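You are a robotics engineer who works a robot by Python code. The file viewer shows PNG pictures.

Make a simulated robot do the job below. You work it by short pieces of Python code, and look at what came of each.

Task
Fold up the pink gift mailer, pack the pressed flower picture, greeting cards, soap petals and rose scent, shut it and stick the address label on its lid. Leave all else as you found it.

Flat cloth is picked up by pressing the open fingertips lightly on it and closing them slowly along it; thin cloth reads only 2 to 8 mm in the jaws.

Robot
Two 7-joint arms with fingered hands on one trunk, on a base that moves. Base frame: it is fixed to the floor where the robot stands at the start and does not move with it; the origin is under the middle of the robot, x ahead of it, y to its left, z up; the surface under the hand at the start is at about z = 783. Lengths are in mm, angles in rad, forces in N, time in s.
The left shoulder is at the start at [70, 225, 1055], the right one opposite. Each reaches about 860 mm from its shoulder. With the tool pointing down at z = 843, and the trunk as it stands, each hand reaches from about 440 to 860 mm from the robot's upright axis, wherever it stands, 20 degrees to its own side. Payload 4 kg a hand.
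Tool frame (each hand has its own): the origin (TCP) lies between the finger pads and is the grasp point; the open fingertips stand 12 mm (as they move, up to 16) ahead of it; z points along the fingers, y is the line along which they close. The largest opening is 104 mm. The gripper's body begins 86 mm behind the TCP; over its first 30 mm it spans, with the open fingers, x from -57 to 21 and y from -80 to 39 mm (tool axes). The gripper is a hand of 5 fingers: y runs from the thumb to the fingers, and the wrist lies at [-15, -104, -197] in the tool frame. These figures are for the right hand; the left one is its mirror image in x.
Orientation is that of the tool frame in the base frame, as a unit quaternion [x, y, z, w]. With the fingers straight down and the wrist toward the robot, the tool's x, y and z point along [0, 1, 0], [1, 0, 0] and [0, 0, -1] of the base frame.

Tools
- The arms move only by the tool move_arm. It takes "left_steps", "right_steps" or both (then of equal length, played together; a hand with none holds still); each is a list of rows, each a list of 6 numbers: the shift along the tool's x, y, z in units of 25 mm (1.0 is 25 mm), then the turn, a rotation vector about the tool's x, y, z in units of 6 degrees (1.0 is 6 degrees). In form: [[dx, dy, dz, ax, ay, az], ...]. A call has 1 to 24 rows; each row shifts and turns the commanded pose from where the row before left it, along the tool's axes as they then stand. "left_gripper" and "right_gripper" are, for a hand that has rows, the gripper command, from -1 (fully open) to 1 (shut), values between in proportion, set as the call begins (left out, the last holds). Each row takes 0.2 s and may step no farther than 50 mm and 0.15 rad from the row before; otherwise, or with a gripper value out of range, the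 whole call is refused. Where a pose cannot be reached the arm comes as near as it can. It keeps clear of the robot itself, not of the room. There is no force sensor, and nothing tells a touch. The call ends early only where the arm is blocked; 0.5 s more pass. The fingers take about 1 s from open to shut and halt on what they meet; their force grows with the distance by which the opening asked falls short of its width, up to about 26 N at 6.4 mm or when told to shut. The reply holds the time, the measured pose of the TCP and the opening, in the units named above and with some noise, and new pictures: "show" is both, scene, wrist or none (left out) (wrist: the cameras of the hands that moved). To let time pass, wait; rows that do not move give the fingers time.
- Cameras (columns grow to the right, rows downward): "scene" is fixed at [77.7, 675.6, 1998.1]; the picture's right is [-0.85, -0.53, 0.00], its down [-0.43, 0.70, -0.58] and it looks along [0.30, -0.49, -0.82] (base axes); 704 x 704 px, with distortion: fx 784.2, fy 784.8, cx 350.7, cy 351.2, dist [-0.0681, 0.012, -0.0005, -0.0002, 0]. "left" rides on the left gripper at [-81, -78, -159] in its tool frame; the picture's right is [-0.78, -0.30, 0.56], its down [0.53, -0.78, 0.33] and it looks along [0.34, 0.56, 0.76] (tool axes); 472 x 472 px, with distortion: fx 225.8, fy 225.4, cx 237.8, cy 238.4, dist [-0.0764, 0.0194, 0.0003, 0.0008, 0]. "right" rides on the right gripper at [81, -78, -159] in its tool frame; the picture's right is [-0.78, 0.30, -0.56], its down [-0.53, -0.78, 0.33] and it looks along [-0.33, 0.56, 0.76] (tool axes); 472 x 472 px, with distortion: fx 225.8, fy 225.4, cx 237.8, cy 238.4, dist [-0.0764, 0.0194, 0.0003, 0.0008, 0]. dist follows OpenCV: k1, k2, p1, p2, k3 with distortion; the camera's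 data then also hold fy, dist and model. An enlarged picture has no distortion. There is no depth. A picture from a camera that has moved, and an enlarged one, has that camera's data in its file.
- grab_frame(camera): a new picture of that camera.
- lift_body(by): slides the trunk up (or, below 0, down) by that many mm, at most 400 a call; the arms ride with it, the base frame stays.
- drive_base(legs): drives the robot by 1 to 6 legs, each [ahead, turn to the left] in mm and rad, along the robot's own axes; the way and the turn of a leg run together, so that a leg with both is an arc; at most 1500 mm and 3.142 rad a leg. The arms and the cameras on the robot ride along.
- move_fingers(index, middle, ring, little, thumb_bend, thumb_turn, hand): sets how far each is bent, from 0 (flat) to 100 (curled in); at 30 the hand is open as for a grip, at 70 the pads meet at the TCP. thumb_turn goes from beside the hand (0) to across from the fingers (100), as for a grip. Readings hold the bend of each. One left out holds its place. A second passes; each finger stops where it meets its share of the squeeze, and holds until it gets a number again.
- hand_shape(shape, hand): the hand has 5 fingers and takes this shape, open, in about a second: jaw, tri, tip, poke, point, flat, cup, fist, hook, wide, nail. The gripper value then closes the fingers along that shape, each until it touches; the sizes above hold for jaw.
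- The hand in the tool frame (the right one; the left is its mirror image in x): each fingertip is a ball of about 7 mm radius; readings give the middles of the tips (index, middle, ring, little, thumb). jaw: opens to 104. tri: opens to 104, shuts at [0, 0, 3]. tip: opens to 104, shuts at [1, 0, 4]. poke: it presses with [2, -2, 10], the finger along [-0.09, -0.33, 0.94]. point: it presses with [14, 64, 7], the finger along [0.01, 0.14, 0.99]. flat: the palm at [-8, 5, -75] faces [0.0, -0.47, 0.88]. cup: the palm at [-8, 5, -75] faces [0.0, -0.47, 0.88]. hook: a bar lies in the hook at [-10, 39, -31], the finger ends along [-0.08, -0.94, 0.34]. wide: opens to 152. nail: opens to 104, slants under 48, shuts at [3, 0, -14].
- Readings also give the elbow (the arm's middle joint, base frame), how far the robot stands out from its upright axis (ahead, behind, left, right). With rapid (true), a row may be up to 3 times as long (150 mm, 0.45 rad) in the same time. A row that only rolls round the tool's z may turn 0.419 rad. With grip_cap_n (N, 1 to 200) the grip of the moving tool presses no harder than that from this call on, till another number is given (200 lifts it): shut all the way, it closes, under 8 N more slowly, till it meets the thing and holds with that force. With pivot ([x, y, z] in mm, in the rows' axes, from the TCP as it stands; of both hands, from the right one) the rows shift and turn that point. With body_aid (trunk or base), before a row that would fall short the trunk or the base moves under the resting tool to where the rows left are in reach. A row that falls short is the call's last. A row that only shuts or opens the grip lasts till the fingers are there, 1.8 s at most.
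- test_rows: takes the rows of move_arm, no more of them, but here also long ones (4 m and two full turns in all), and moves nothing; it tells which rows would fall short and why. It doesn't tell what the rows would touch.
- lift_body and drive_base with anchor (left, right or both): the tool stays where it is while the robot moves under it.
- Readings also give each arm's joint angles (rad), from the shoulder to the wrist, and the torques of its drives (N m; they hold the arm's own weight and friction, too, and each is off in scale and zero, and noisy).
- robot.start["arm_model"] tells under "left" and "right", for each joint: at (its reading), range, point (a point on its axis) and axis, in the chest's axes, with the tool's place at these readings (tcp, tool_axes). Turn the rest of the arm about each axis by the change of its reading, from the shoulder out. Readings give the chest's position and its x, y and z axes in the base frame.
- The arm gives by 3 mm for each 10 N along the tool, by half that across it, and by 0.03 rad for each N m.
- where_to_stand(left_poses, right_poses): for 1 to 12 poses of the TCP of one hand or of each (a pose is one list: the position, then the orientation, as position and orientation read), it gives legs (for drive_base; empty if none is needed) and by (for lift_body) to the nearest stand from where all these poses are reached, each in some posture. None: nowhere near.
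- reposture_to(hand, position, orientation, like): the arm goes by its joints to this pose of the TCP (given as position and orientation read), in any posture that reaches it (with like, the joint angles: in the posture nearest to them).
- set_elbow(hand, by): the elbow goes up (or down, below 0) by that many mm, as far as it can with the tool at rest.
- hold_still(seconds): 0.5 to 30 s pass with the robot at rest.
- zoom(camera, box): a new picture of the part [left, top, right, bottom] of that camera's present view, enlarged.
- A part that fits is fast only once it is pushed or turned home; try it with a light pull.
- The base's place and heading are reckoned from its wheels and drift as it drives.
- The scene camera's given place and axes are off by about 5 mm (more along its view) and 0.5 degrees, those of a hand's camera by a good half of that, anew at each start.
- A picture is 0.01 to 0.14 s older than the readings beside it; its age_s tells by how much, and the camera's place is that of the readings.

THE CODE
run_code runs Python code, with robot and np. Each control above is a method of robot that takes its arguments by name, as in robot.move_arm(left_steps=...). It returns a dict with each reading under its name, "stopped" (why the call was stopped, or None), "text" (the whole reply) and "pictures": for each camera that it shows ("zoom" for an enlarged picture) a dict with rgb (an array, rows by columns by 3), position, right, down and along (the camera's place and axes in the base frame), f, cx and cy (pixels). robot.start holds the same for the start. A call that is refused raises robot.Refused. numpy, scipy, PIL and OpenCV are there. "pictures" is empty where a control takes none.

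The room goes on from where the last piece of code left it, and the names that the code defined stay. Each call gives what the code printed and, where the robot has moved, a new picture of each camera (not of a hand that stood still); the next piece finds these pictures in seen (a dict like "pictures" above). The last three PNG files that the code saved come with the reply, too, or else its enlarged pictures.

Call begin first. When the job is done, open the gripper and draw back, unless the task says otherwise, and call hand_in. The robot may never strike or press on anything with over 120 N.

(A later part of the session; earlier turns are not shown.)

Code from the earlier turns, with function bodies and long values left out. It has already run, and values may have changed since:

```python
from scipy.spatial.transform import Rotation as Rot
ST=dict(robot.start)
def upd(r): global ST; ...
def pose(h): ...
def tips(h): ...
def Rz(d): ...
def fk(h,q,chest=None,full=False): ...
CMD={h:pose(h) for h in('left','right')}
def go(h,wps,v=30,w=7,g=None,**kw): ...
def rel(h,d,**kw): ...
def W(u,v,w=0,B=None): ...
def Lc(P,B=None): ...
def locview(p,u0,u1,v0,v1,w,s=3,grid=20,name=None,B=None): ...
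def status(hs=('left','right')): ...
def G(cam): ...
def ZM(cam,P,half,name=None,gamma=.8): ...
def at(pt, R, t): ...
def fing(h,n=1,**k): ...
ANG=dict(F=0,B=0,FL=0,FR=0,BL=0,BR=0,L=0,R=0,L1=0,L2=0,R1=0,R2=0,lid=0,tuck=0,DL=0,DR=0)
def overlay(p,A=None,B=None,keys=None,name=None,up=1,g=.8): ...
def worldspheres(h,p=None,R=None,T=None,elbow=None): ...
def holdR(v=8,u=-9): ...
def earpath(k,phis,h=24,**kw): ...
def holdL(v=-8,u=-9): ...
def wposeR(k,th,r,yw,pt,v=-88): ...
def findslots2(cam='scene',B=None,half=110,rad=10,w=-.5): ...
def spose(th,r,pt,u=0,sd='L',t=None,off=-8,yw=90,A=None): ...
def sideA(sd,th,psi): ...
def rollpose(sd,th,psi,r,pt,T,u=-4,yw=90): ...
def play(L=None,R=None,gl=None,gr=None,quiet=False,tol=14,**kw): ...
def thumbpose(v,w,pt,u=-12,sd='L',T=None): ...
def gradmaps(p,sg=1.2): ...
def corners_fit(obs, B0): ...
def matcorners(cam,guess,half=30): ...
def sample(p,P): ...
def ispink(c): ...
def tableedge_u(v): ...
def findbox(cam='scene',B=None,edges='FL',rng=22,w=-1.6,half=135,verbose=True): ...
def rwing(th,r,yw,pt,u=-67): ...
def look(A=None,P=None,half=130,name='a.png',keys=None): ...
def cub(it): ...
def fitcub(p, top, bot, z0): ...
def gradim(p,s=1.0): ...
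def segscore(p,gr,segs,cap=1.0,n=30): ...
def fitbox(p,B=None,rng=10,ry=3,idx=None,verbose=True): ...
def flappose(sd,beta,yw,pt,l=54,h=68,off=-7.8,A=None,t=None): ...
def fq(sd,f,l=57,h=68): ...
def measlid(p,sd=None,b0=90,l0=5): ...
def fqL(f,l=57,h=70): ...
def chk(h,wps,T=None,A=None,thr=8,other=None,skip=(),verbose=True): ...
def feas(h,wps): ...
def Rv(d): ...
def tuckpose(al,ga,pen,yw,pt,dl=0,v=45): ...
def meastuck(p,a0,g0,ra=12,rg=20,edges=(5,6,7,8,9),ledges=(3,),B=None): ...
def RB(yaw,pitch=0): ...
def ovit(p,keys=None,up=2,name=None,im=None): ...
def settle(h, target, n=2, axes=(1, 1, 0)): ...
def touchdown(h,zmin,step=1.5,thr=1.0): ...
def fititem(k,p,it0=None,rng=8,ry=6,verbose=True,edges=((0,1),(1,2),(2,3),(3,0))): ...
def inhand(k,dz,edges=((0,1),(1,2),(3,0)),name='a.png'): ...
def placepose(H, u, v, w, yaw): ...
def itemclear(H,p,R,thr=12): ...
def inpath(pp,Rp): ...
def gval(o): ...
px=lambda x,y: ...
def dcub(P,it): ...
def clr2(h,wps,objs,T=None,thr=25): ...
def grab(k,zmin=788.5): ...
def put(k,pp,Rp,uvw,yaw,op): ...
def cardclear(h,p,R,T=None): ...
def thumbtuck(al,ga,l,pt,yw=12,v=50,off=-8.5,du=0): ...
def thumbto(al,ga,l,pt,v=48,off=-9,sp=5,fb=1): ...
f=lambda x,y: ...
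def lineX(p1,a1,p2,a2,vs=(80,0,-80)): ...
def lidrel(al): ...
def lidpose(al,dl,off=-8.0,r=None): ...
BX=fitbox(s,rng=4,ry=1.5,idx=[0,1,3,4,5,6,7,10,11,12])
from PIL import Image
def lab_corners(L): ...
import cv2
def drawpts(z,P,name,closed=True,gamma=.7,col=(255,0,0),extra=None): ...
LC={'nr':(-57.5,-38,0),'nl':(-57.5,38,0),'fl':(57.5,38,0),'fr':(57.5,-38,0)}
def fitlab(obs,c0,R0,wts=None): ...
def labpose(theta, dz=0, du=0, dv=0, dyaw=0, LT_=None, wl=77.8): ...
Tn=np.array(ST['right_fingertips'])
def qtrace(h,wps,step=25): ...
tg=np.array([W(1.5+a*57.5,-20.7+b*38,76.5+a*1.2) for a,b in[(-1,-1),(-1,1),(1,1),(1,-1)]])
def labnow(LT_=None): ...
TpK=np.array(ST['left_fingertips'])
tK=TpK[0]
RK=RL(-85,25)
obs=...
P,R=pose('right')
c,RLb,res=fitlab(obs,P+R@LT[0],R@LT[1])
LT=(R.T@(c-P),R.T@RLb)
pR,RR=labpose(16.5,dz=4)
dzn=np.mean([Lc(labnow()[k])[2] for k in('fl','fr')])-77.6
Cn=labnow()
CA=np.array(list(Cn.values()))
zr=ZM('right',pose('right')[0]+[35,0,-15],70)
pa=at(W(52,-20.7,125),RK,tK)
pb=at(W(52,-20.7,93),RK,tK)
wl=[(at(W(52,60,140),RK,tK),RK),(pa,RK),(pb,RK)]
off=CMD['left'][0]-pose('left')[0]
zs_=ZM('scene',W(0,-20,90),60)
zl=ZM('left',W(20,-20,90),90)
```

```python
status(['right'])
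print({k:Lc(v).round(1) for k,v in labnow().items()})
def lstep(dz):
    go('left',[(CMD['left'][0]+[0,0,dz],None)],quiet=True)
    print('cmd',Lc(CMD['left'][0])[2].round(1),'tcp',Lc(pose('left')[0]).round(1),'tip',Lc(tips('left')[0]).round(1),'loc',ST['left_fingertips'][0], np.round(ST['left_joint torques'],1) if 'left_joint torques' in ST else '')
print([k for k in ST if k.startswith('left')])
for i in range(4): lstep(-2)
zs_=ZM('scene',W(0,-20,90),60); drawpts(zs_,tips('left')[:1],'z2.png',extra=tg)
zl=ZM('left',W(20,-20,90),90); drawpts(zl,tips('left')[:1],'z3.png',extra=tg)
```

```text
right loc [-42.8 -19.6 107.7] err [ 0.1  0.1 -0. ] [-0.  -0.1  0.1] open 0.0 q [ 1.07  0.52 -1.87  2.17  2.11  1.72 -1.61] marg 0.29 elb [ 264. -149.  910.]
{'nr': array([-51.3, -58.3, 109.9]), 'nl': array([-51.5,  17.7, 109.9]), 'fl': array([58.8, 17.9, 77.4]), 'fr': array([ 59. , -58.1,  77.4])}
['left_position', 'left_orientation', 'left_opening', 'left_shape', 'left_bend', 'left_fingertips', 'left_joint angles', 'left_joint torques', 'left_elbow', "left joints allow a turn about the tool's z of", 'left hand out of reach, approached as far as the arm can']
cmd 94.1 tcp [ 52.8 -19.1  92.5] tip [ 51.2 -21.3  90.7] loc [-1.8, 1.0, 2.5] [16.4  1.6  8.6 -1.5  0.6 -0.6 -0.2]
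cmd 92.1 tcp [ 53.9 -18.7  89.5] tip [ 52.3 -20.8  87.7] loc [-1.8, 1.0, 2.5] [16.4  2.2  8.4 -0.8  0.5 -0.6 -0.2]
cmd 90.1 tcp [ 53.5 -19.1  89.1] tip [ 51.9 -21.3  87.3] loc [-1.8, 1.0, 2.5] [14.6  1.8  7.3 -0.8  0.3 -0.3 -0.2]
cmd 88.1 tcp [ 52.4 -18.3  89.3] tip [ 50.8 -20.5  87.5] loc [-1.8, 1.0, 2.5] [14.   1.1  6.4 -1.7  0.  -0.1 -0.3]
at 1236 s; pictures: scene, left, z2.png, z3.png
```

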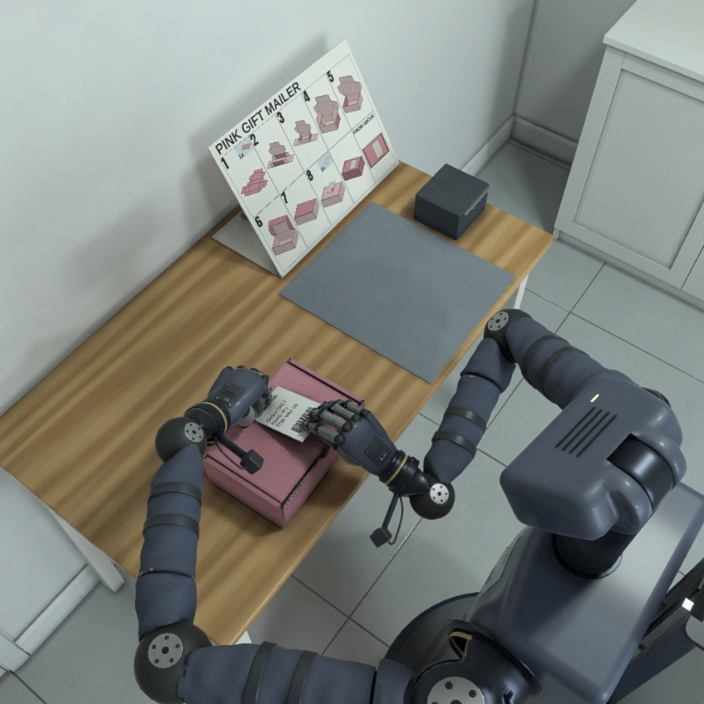

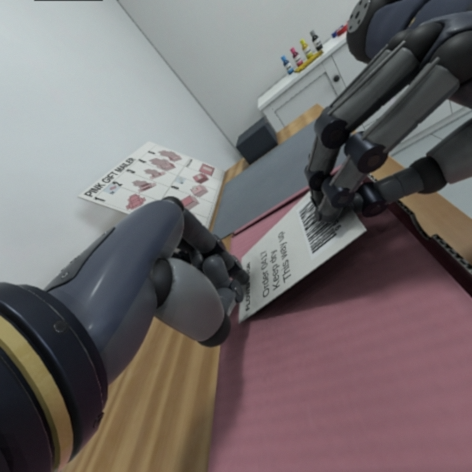

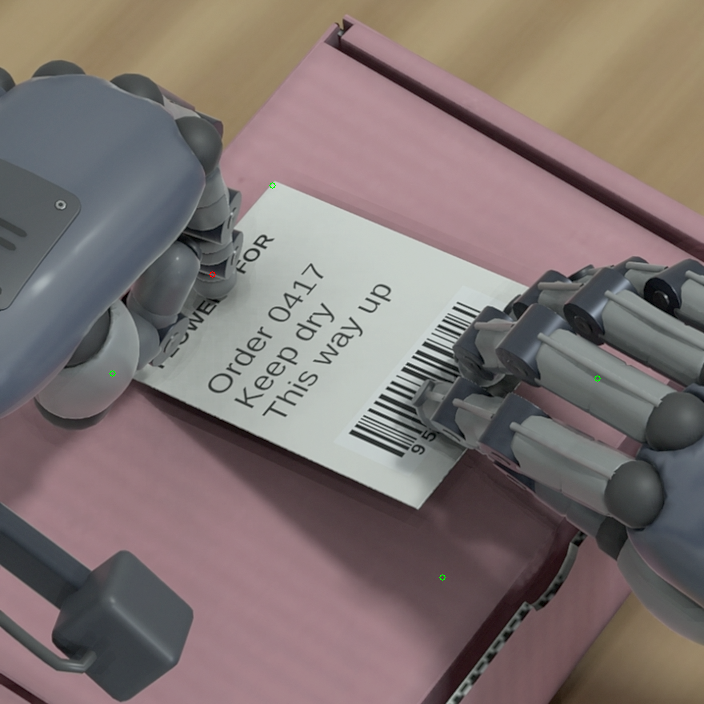

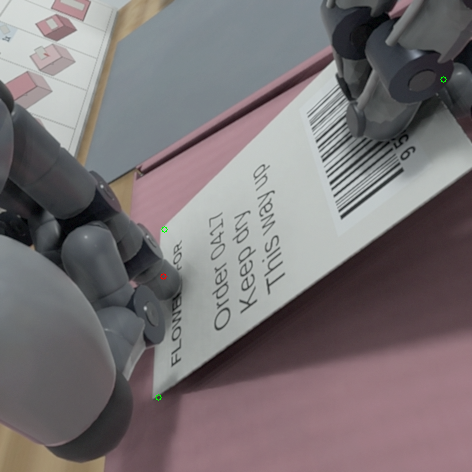

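```python
print(ST['right_bend'])
fing('right',index=56,middle=56,ring=56,little=56)
print(ST['right_bend'],ST['right_fingertips'])
print(np.round([Lc(t) for t in tips('right')],1))
zs_=ZM('scene',W(0,-20,90),60); drawpts(zs_,tips('right'),'z2.png',extra=tg)
zl=ZM('left',W(-15,-20,95),100); drawpts(zl,tips('right'),'z3.png',extra=tg)
```

```text
[70.0, 71.0, 71.0, 71.0, 70.0, 100.0]
[64.0, 64.0, 63.0, 67.0, 70.0, 100.0] [[6.2, 16.0, 3.2], [-11.4, 15.2, 2.8], [-29.9, 15.0, 2.5], [-42.7, 13.5, -12.4], [1.6, -6.7, 3.1]]
[[-35.6 -11.2 121.2]
 [-36.4 -28.7 123.2]
 [-36.9 -47.  125.8]
 [-51.8 -59.1 130.2]
 [-41.8 -18.9 100.3]]
at 1237 s; pictures: scene, right, z2.png, z3.png
```

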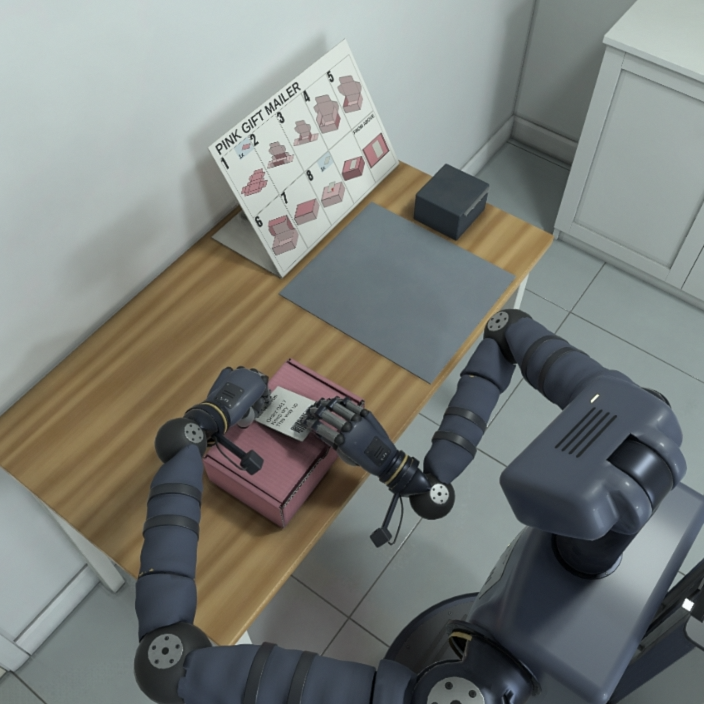

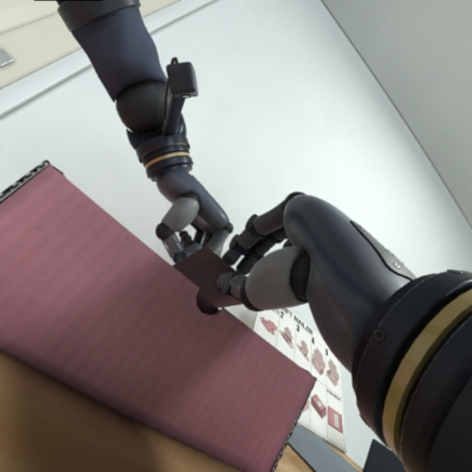

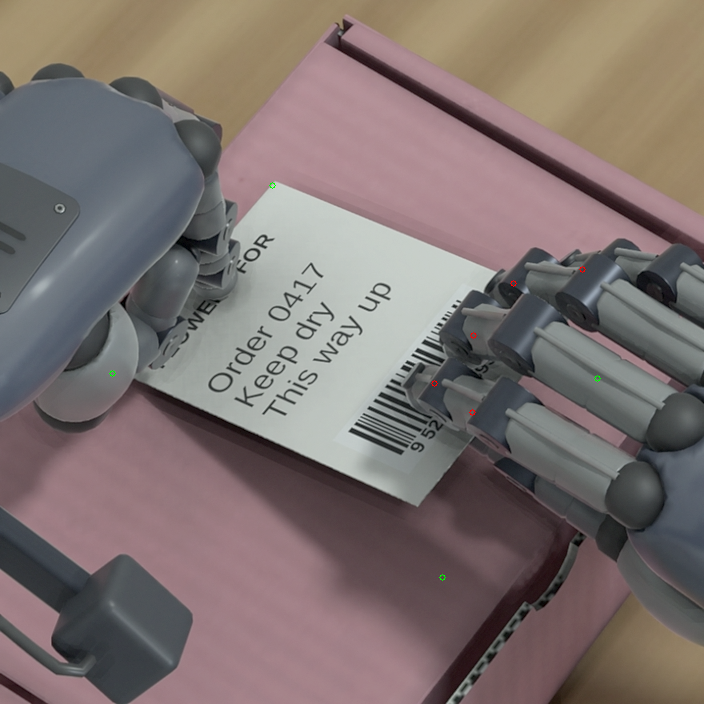

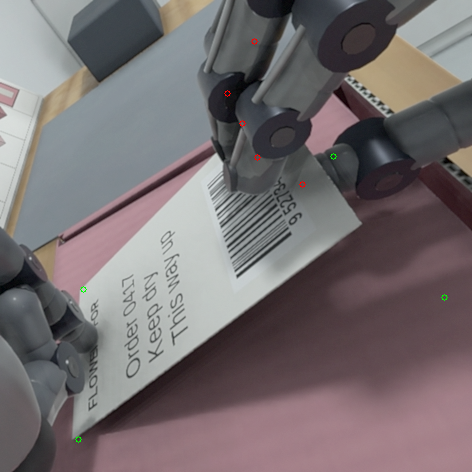

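```python
fing('right',index=56,middle=56,ring=56,little=56)
eu=Rz(BX['yaw'])@np.array([1,0,0.]); ev=Rz(BX['yaw'])@np.array([0,1,0.])
Tn2=np.array(ST['right_fingertips'])
w_=[(CMD['right'][0]-eu*35,None)]
print(feas('right',w_)); chk('right',w_,T=Tn2,A=ANG,thr=15)
rel('right',-eu*13,v=2)
zl=ZM('left',W(-15,-20,95),100); drawpts(zl,tips('right'),'z1.png',extra=tg)
rel('right',-eu*17,v=1.5)
print(np.round([Lc(t) for t in tips('right')],1), Lc(tips('left')[0]))
zs_=ZM('scene',W(0,-20,90),60); drawpts(zs_,tips('right'),'z2.png',extra=tg)
zl=ZM('left',W(-15,-20,95),100); drawpts(zl,tips('right'),'z3.png',extra=tg)
```

```text
(True, 'every row is in reach')
right n 3 margin 0.21 ikerr 0.0 q_end [ 1.03  0.52 -1.91  2.25  2.03  1.79 -1.68] {'thumb2-F': (5.6, 0), 'thumbT-F': (6.2, 1), 'thumb2-lid': (8.5, 0), 'thumb2-tuck': (8.5, 0), 'thumbT-lid': (9.0, 0), 'thumbT-tuck': (9.0, 0)}
right loc [-56.6 -20.2 107.7] err [-0.7 -0.4 -0. ] [ 0.  -0.1 -0.1] open 17.2 q [ 1.    0.54 -1.83  2.2   2.05  1.7  -1.66] marg 0.3 elb [ 255. -152.  892.]
right loc [-73.4 -19.7 107.3] err [-0.5  0.  -0.4] [ 0.1 -0.1 -0. ] open 16.7 q [ 0.91  0.55 -1.78  2.24  1.99  1.68 -1.72] marg 0.28 elb [ 236. -155.  873.]
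[[-62.9 -10.5 129.3]
 [-62.6 -26.9 131.8]
 [-67.  -44.1 134.7]
 [-79.  -57.9 144.2]
 [-71.6 -19.7 100.6]] [ 50.326 -19.775  84.479]
at 1242 s; pictures: scene, right, z1.png, z2.png, z3.png
```

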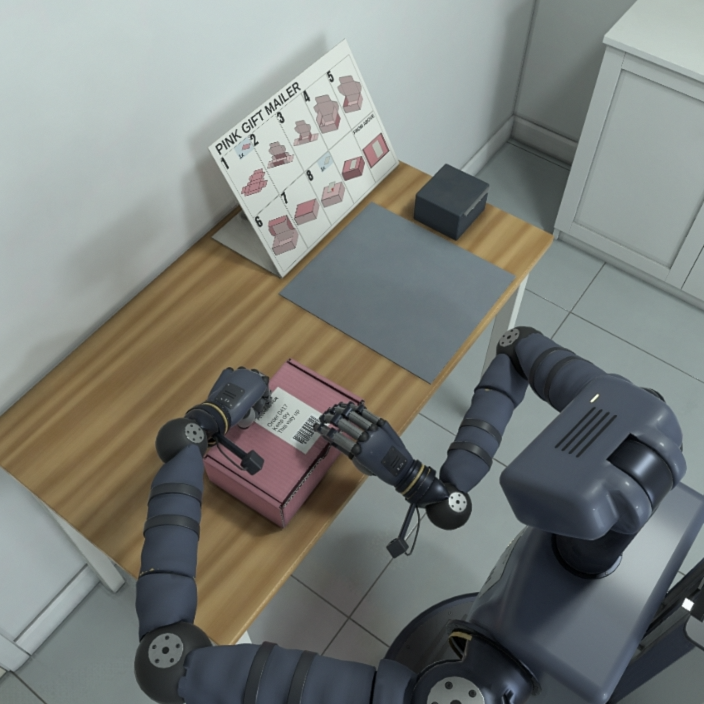

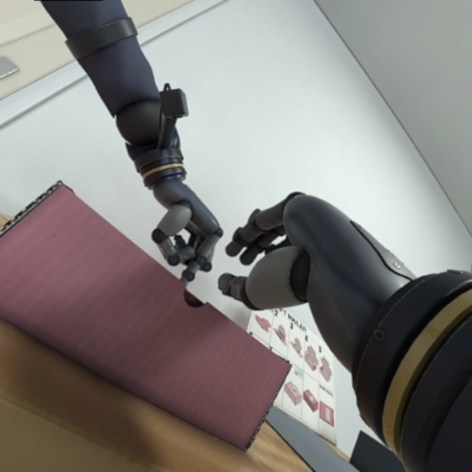

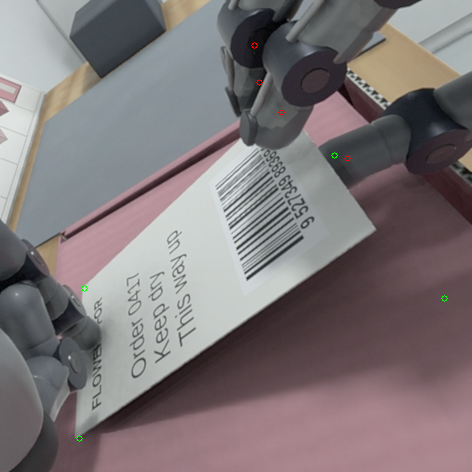

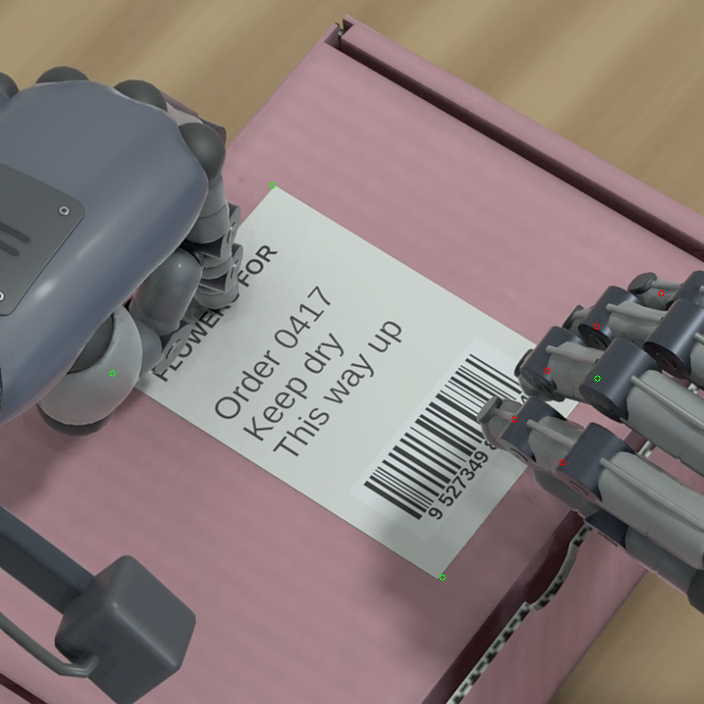

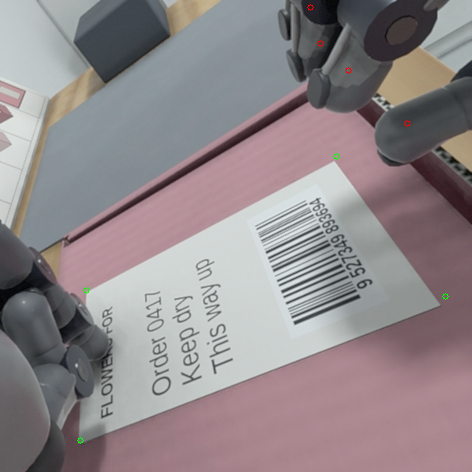

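```python
p0=CMD['right'][0]
w_=[(p0+[0,0,45],None),(np.array([470,60,960.]),None),(np.array([520,-100,965.]),None)]
print(feas('right',w_)); chk('right',w_,T=Tn2,A=ANG,thr=20,other=worldspheres('left',T=TpK))
go('right',w_[:1],v=10)
go('right',w_[1:],v=18)
print(Lc(tips('left')[0]), ST['left_joint torques'])
```

```text
(True, 'every row is in reach')
right n 28 margin 0.11 ikerr 0.0 q_end [ 1.17  1.36 -1.62  2.16  2.09  1.   -1.04] {'thumb2-F': (18.3, 0), 'thumbT-F': (18.8, 0)}
right loc [-72.7 -18.8 151.9] err [ 0.2  0.9 -0.8] [ 0.  -0.1  0.1] open 16.7 q [ 0.96  0.55 -1.7   2.34  2.08  1.68 -1.83] marg 0.18 elb [ 246. -154.  886.]
right loc [  18.2 -285.3  183.4] err [-1.1 -0.5  0.4] [ 0.1 -0.1  0.2] open 16.7 q [ 1.17  1.36 -1.62  2.16  2.1   1.   -1.04] marg 0.35 elb [  74. -302. 1019.]
[ 50.184 -20.587  84.5  ] [15.97, 1.96, 8.2, -1.53, 0.51, -0.53, -0.12]
at 1248 s; pictures: scene, right
```

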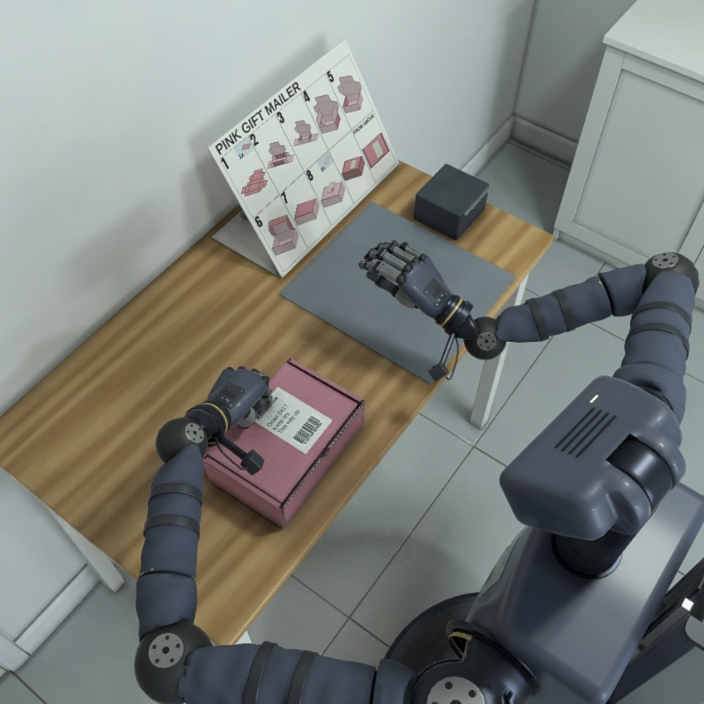

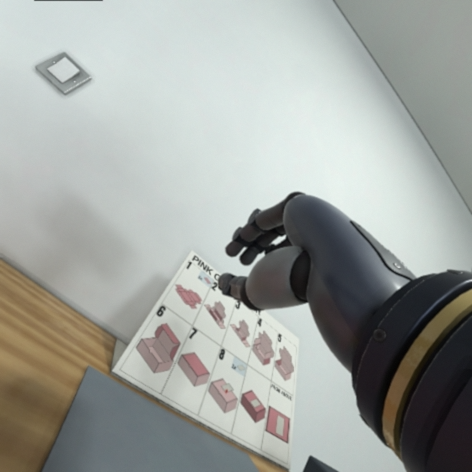

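```python
def jac(h):
    q=np.array(ST[h+'_joint angles']); p0=fk(h,q,None,True)[0]; Jm=[]
    for i in range(7):
        d=q.copy(); d[i]+=1e-4; Jm.append((fk(h,d,None,True)[0]-p0)/1e-4/1000)
    return np.array(Jm)
def tq(h,n=3):
    out=[]
    for i in range(n): upd(robot.hold_still(seconds=.5)); out.append(ST[h+'_joint torques'])
    return np.mean(out,0)
def force(h,t0,t1):
    return np.linalg.lstsq(jac(h),-(t1-t0),rcond=None)[0]
t0=tq('left',1)
go('left',[(CMD['left'][0]+[0,0,-5],None)],v=2,quiet=True)
t1=tq('left',3); print('F',force('left',t0,t1).round(1),Lc(tips('left')[0]).round(1),ST['left_fingertips'][0])
rel('left',[0,0,20],v=5,quiet=True)
def lidw(u): return 77.7-(78.3-u)*3.2/149.5
def press(u,v,depth=7,hold=2):
    pa=at(W(u,v,lidw(u)+7+9),RK,tK)
    go('left',[(pa,RK)],v=12,quiet=True); settle('left',pa,n=1)
    t0=tq('left',1); e=CMD['left'][0][2]-pose('left')[0][2]
    go('left',[(CMD['left'][0]-[0,0,9+depth+min(e,0)],None)],v=2.5,quiet=True)
    t1=tq('left',hold); F=force('left',t0,t1)
    print((u,v),'tip',Lc(tips('left')[0]).round(1),'cmd',Lc(CMD['left'][0]+RK@tK)[2].round(1),'F',F.round(1))
    go('left',[(CMD['left'][0]+[0,0,10+depth],None)],v=5,quiet=True)
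press(1.5,-20.7,7,3)
zs_=ZM('scene',W(0,0,70),90); drawpts(zs_,tips('left')[:1],'z2.png',extra=tg)
```

```text
F [-0.5  1.5  5.2] [ 49.4 -22.   83.5] [-2.6, 2.4, 3.9]
(1.5, -20.7) tip [  1.1 -21.6  82.6] cmd 76.6 F [-0.4 -0.1  9.3]
at 1258 s; pictures: scene, left, z2.png
```

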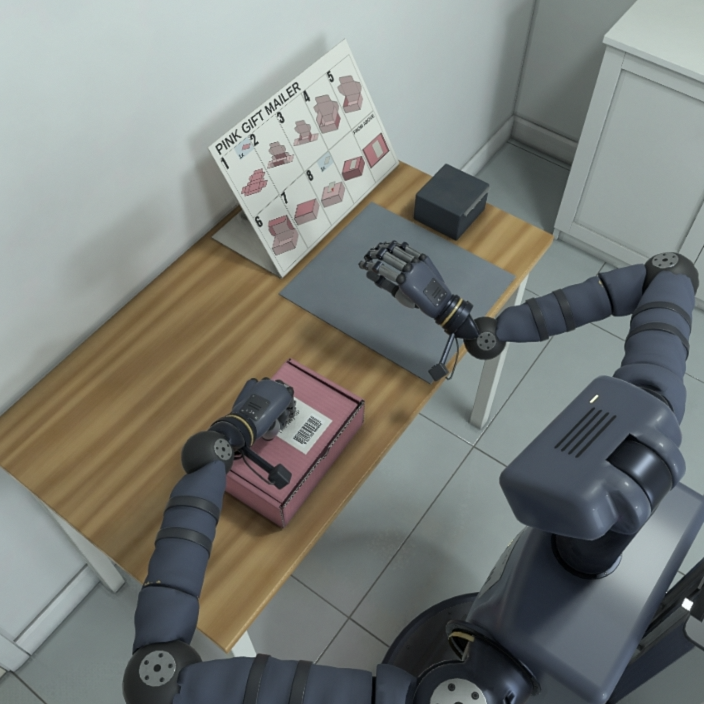

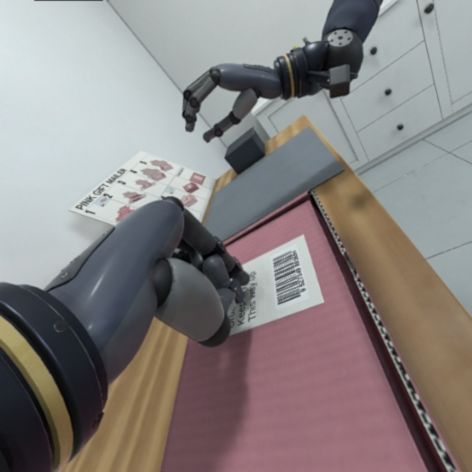

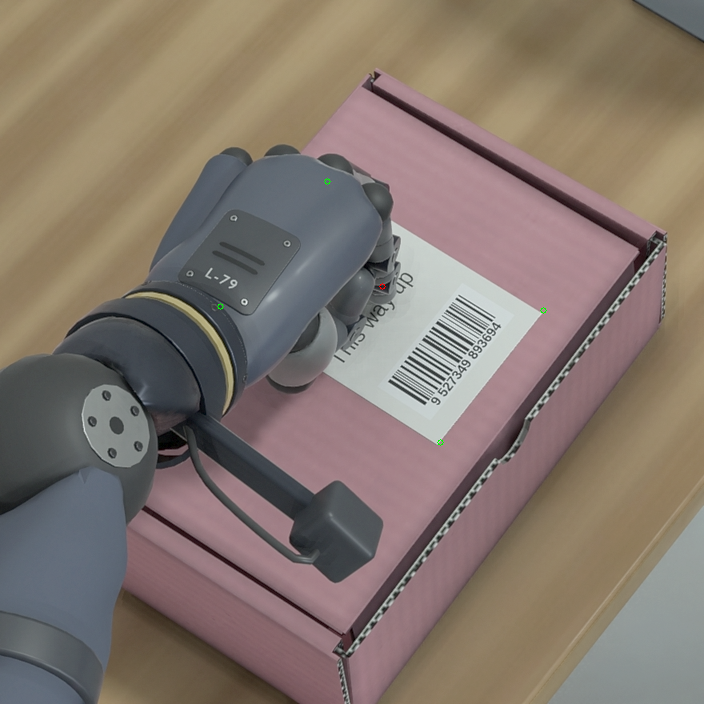

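```python
grid=[(-22,-20.7),(-46,-20.7),(-46,8),(-22,8),(1.5,8),(25,8),(49,8),(25,-20.7),(49,-49),(25,-49),(1.5,-49),(-22,-49),(-46,-49)]
wl=[(at(W(u,v,lidw(u)+8),RK,tK),RK) for u,v in grid]
chk('left',wl,T=TpK,A=ANG,thr=22,other=worldspheres('right',T=Tn2))
for u,v in grid[:7]: press(u,v,7,2)
zs_=ZM('scene',W(0,0,70),90); drawpts(zs_,tips('left')[:1],'z2.png',extra=tg)
```

```text
left n 37 margin 0.57 ikerr 0.0 q_end [ 1.64  0.56 -1.83  1.78 -0.92  0.33  2.43] {'indexT-lid': (0.2, 2), 'index2-lid': (16.6, 2), 'thumb2-lid': (18.2, 2), 'thumbT-lid': (18.7, 2), 'indexT-tuck': (18.8, 5)}
(-22, -20.7) tip [-20.1 -20.   82.5] cmd 75.6 F [ 1.1 -0.4 10.8]
(-46, -20.7) tip [-46.4 -17.3  81.3] cmd 75.0 F [-0.7  1.4 12.1]
(-46, 8) tip [-45.8   6.8  80.8] cmd 75.0 F [ 0.2  0.4 12.1]
(-22, 8) tip [-21.6  10.   81.9] cmd 75.6 F [-0.   4.3 11.5]
(1.5, 8) tip [ 2.3  7.4 82.7] cmd 77.7 F [-1.3  1.3 10.6]
(25, 8) tip [24.8 10.8 82.5] cmd 76.6 F [-0.1 -0.1 10.7]
(49, 8) tip [46.5 11.2 82.5] cmd 77.3 F [-1.6  0.8 11.4]
at 1299 s; pictures: scene, left, z2.png
```

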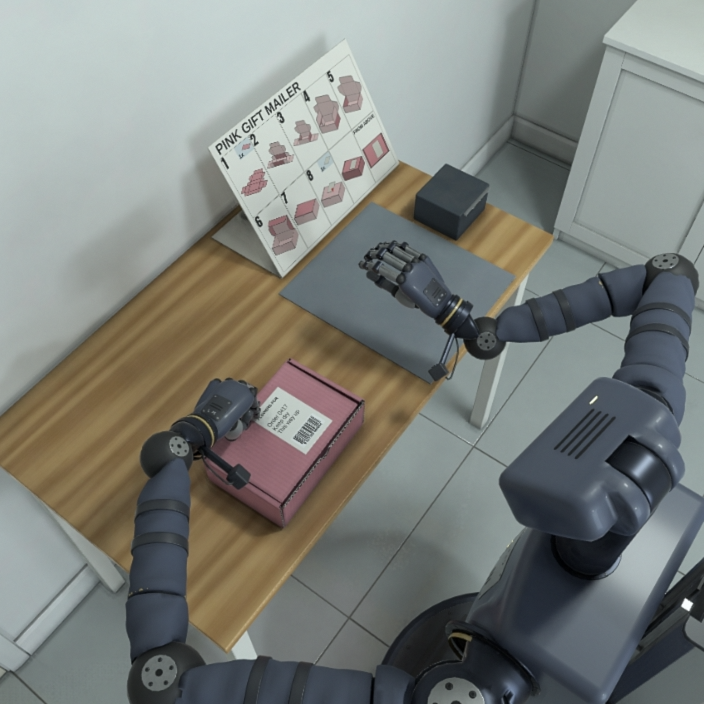

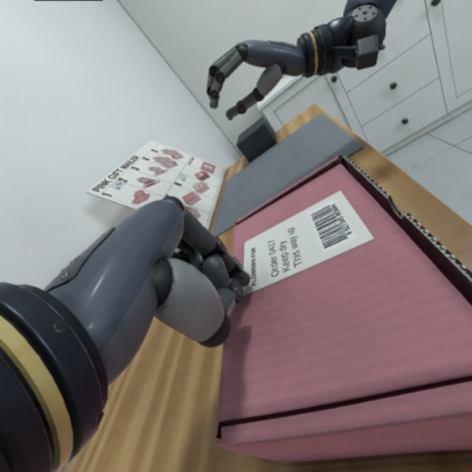

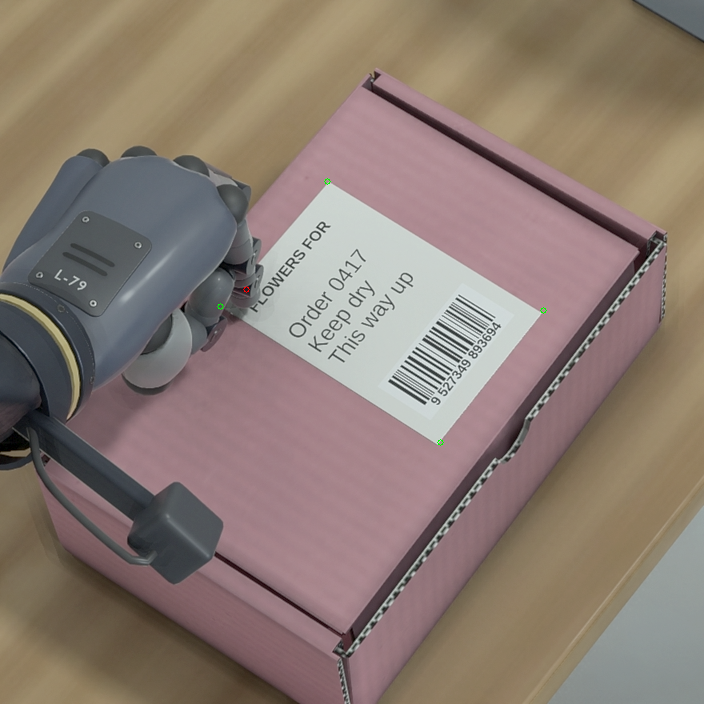

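```python
for u,v in grid[7:]: press(u,v,7,2)
rel('left',[0,0,30],v=10,quiet=True)
wl=[(at(W(20,150,150),RK,tK),RK)]
go('left',wl,v=18)
zs_=ZM('scene',W(0,0,60),100); drawpts(zs_,tips('left')[:1],'z1.png',extra=tg)
locview(zs_,-100,100,-140,140,76.5,s=3,name='z2.png')
zl=ZM('left',W(0,-10,76),90,'z3.png')
```

```text
(25, -20.7) tip [ 24.5 -20.9  84.2] cmd 76.6 F [-0.4  2.1 13.1]
(49, -49) tip [ 48.2 -49.4  83.2] cmd 77.1 F [-0.5 -1.4 10.3]
(25, -49) tip [ 27.1 -48.4  81.4] cmd 76.6 F [-2.   2.1 11.9]
(1.5, -49) tip [  0.6 -49.9  83.6] cmd 76.1 F [-0.2  1.3 10.2]
(-22, -49) tip [-22.6 -48.5  82.9] cmd 75.6 F [ 1.1 -1.1 10.9]
(-46, -49) tip [-46.1 -49.8  80.1] cmd 75.0 F [-1.1  1.1  9.9]
left loc [ 19.1 154.  152.1] err [-2.5  2.   0.3] [-0.1  0.4  0.3] open 0.0 q [ 1.59  0.96 -1.54  1.6  -0.66  0.92  2.06] marg 0.92 elb [ 292.  706. 1055.]
at 1339 s; pictures: scene, left, z1.png, z2.png, z3.png
```

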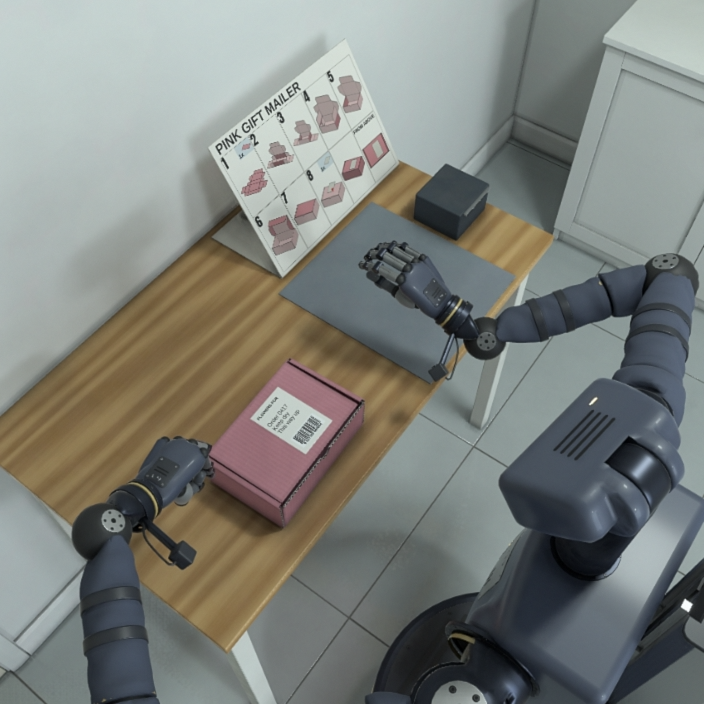

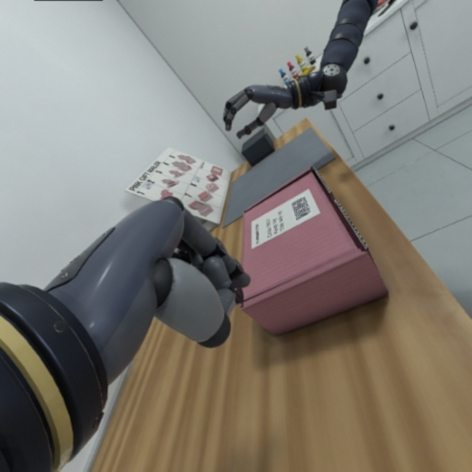

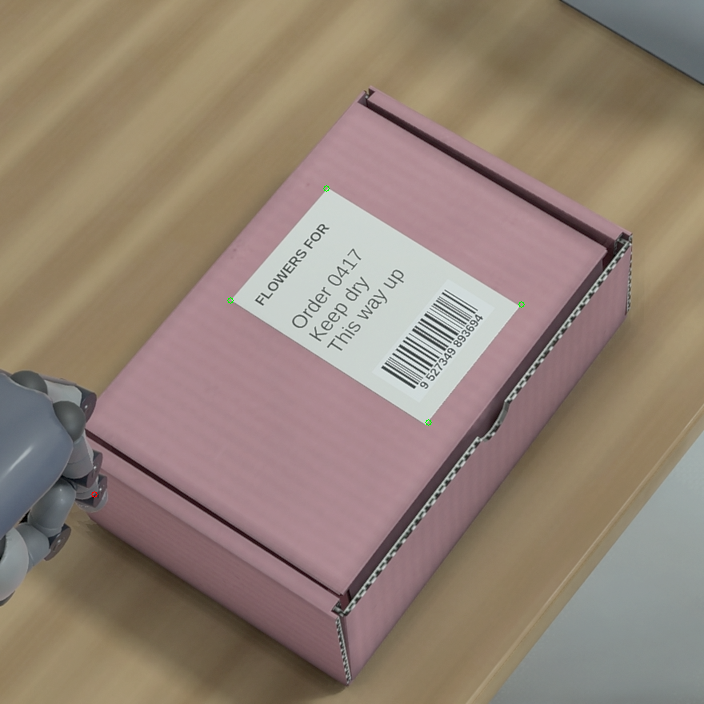

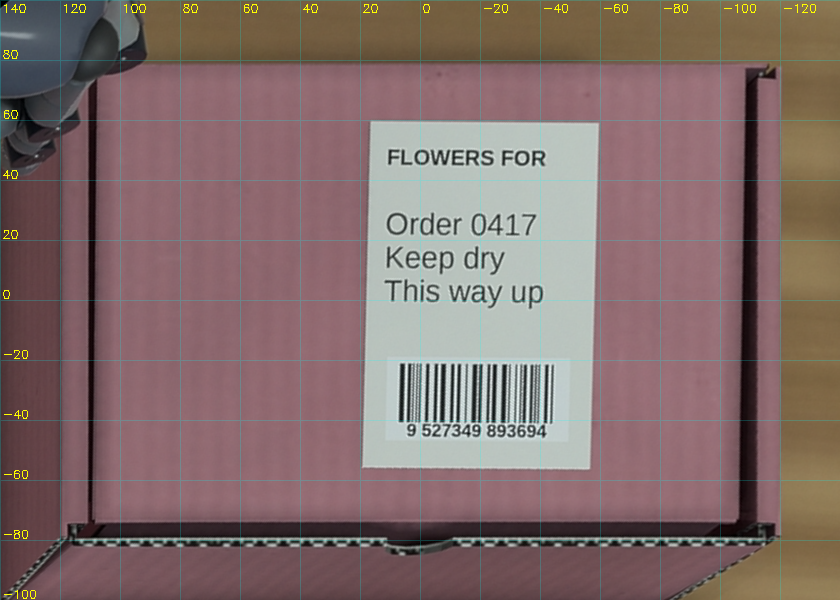

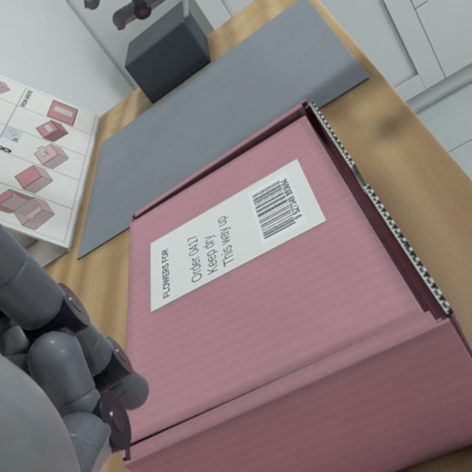

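```python
Z0=zs_
u,v=-44,-10
pa=at(W(u,v,lidw(u)+7+9),RK,tK)
go('left',[(at(W(u,v,130),RK,tK),RK)],v=18,quiet=True)
go('left',[(pa,RK)],v=8,quiet=True); settle('left',pa,n=1)
t0=tq('left',2); e=CMD['left'][0][2]-pose('left')[0][2]
go('left',[(CMD['left'][0]-[0,0,9+1.0+min(e,0)],None)],v=2.5,quiet=True)
t1=tq('left',2); print(force('left',t0,t1).round(1),Lc(tips('left')[0]).round(1))
for i in range(3):
    go('left',[(CMD['left'][0]-ev*3,None)],v=1.5,quiet=True)
    t1=tq('left',1); print(force('left',t0,t1).round(1),Lc(tips('left')[0]).round(1))
rel('left',[0,0,40],v=6,quiet=True)
go('left',[(at(W(20,200,170),RK,tK),RK)],v=18)
Z1=ZM('scene',W(0,0,60),100); drawpts(Z1,tips('left')[:1],'z1.png',extra=tg)
locview(Z1,-100,100,-140,140,76.5,s=3,name='z2.png')
d=np.abs(Z1['rgb'].astype(int)-Z0['rgb'].astype(int)).max(2); Image.fromarray(np.clip(d*3,0,255).astype(np.uint8)).save('z3.png')
```

```text
[-0.  -0.5  4.2] [-44.3  -9.6  80.3]
[0.4 0.3 3.7] [-45.8 -10.9  82.2]
[-0.6  0.3  4.7] [-43.5 -14.7  82.5]
[ 0.7 -2.2  4. ] [-47.  -13.1  82.6]
left loc [ 21.8 201.1 169.4] err [ 0.2 -1.  -2.4] [-0.1  0.5  0.4] open 0.0 q [ 1.6   1.02 -1.51  1.54 -0.62  1.04  2.02] marg 0.97 elb [ 278.  724. 1059.]
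at 1355 s; pictures: scene, left, z1.png, z2.png, z3.png
```

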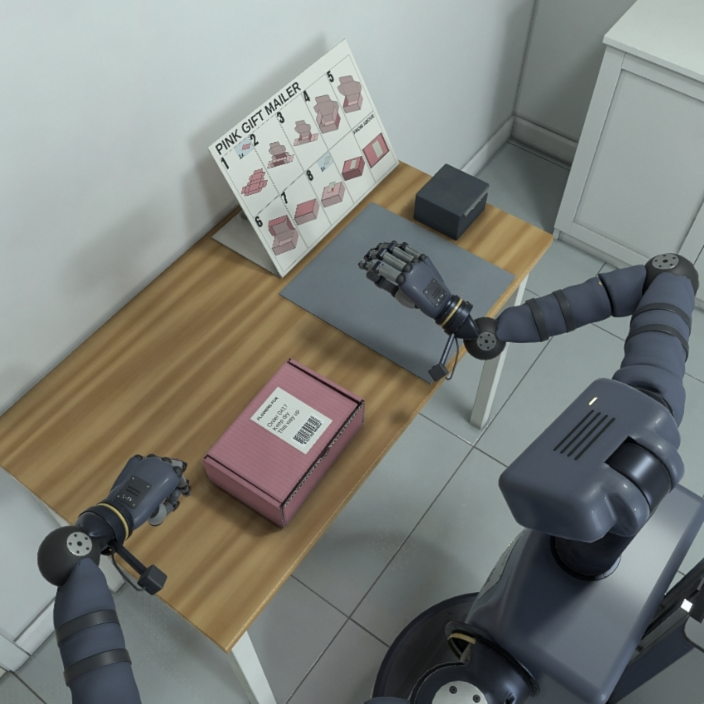

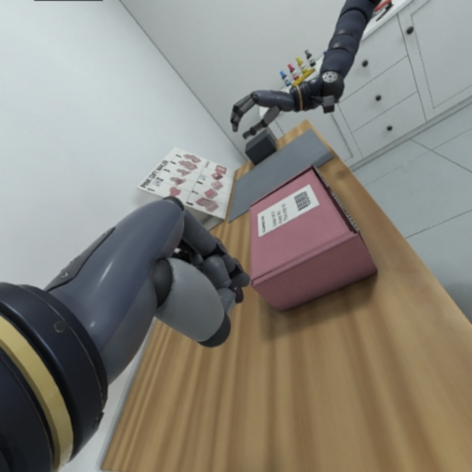

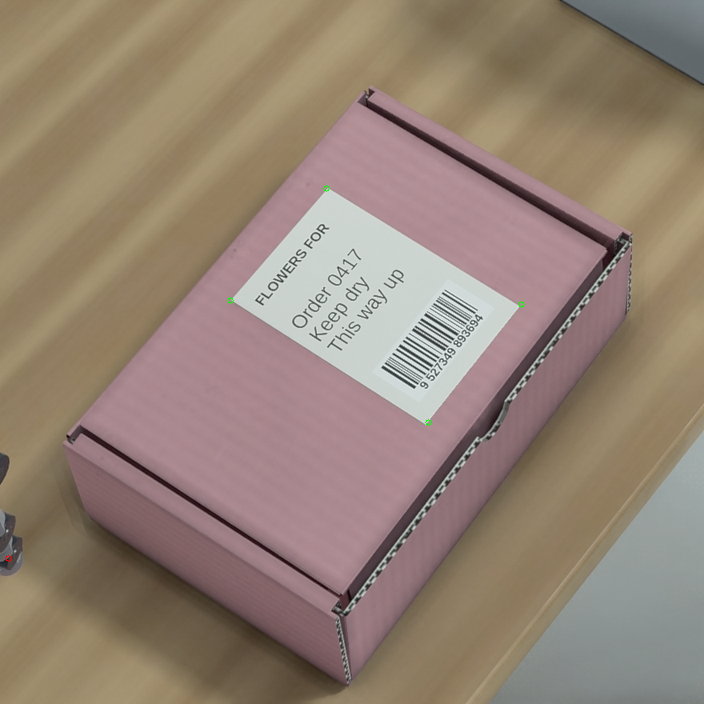

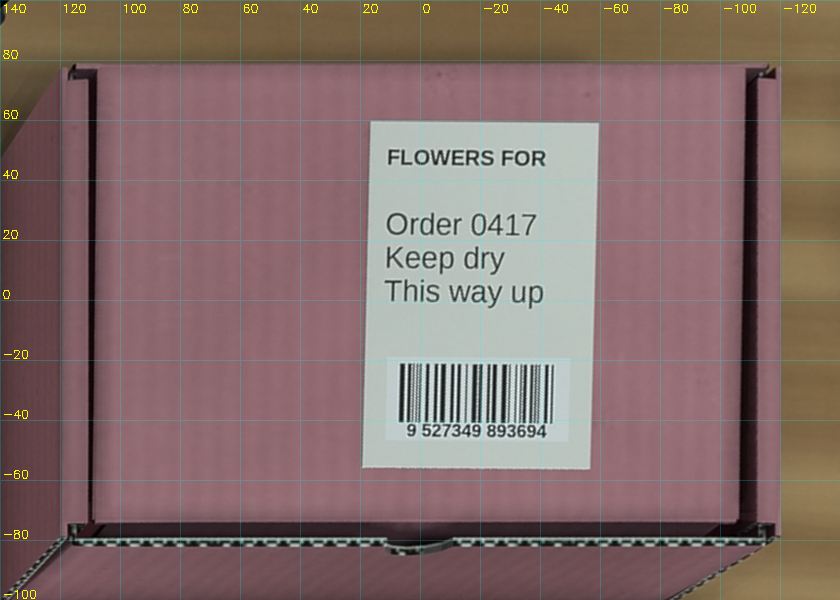

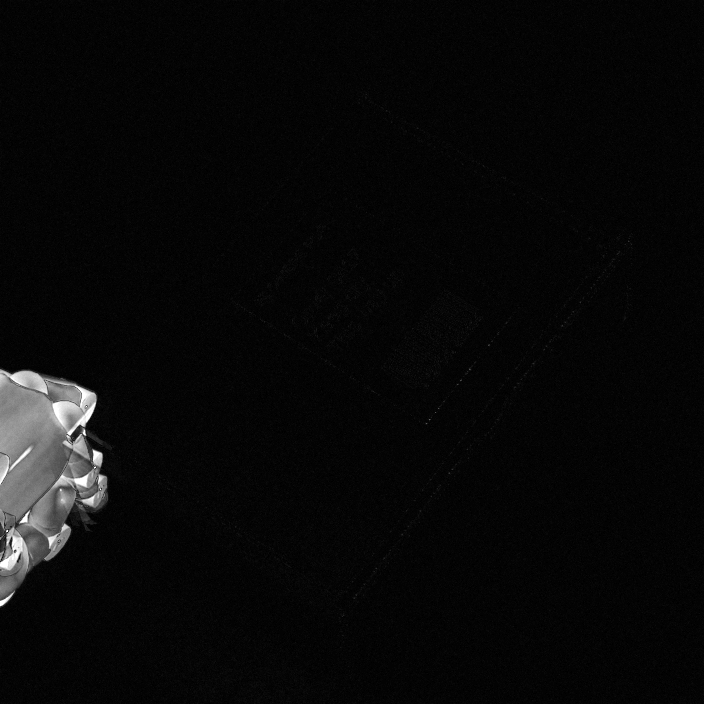

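```python
u,v=-40,5
pa=at(W(u,v,lidw(u)+7+9),RK,tK)
go('left',[(at(W(u,v,130),RK,tK),RK)],v=18,quiet=True)
go('left',[(pa,RK)],v=8,quiet=True); settle('left',pa,n=1)
t0=tq('left',3); e=CMD['left'][0][2]-pose('left')[0][2]
go('left',[(CMD['left'][0]-[0,0,9-1.0+min(e,0)],None)],v=2.5,quiet=True)
t1=tq('left',2); F=force('left',t0,t1); print(F.round(1),Lc(tips('left')[0]).round(1))
if F[2]<1.2:
    go('left',[(CMD['left'][0]-[0,0,1.2],None)],quiet=True); t1=tq('left',2); F=force('left',t0,t1); print(F.round(1),Lc(tips('left')[0]).round(1))
for i in range(3):
    go('left',[(CMD['left'][0]-ev*7,None)],v=2,quiet=True)
    t1=tq('left',1); print(force('left',t0,t1).round(1),Lc(tips('left')[0]).round(1))
    Zt=ZM('scene',W(0,0,60),100)
    sh=cv2.phaseCorrelate(np.float32(Z1['rgb'][200:420,500:680,1]),np.float32(Zt['rgb'][200:420,500:680,1]))[0]; print(' shift px',np.round(sh,1))
    if np.hypot(*sh)>6: break
rel('left',[0,0,40],v=6,quiet=True)
go('left',[(at(W(20,200,170),RK,tK),RK)],v=18)
Z2=ZM('scene',W(0,0,60),100); drawpts(Z2,tips('left')[:1],'z1.png',extra=tg)
locview(Z2,-100,100,-140,140,76.5,s=3,name='z2.png')
d=np.abs(Z2['rgb'].astype(int)-Z1['rgb'].astype(int)).max(2); Image.fromarray(np.clip(d*3,0,255).astype(np.uint8)).save('z3.png')
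```

```text
[ 0.3 -1.  -0.5] [-39.9   5.8  82.9]
[ 0.5 -0.6  0.8] [-39.4   3.6  81. ]
[0.4 0.1 0.9] [-39.6  -1.3  81.8]
 shift px [0.  0.5]
[ 0.7 -2.3  0.1] [-42.   -8.2  81.2]
 shift px [0.  0.5]
[ 0.3 -0.5  0.6] [-41.6 -16.3  83.1]
 shift px [0.  0.5]
left loc [ 20.2 203.6 171.6] err [-1.4  1.5 -0.2] [-0.2  0.5  0.4] open 0.0 q [ 1.59  1.03 -1.49  1.55 -0.63  1.05  2.02] marg 0.96 elb [ 276.  726. 1056.]
at 1375 s; pictures: scene, left, z1.png, z2.png, z3.png
```

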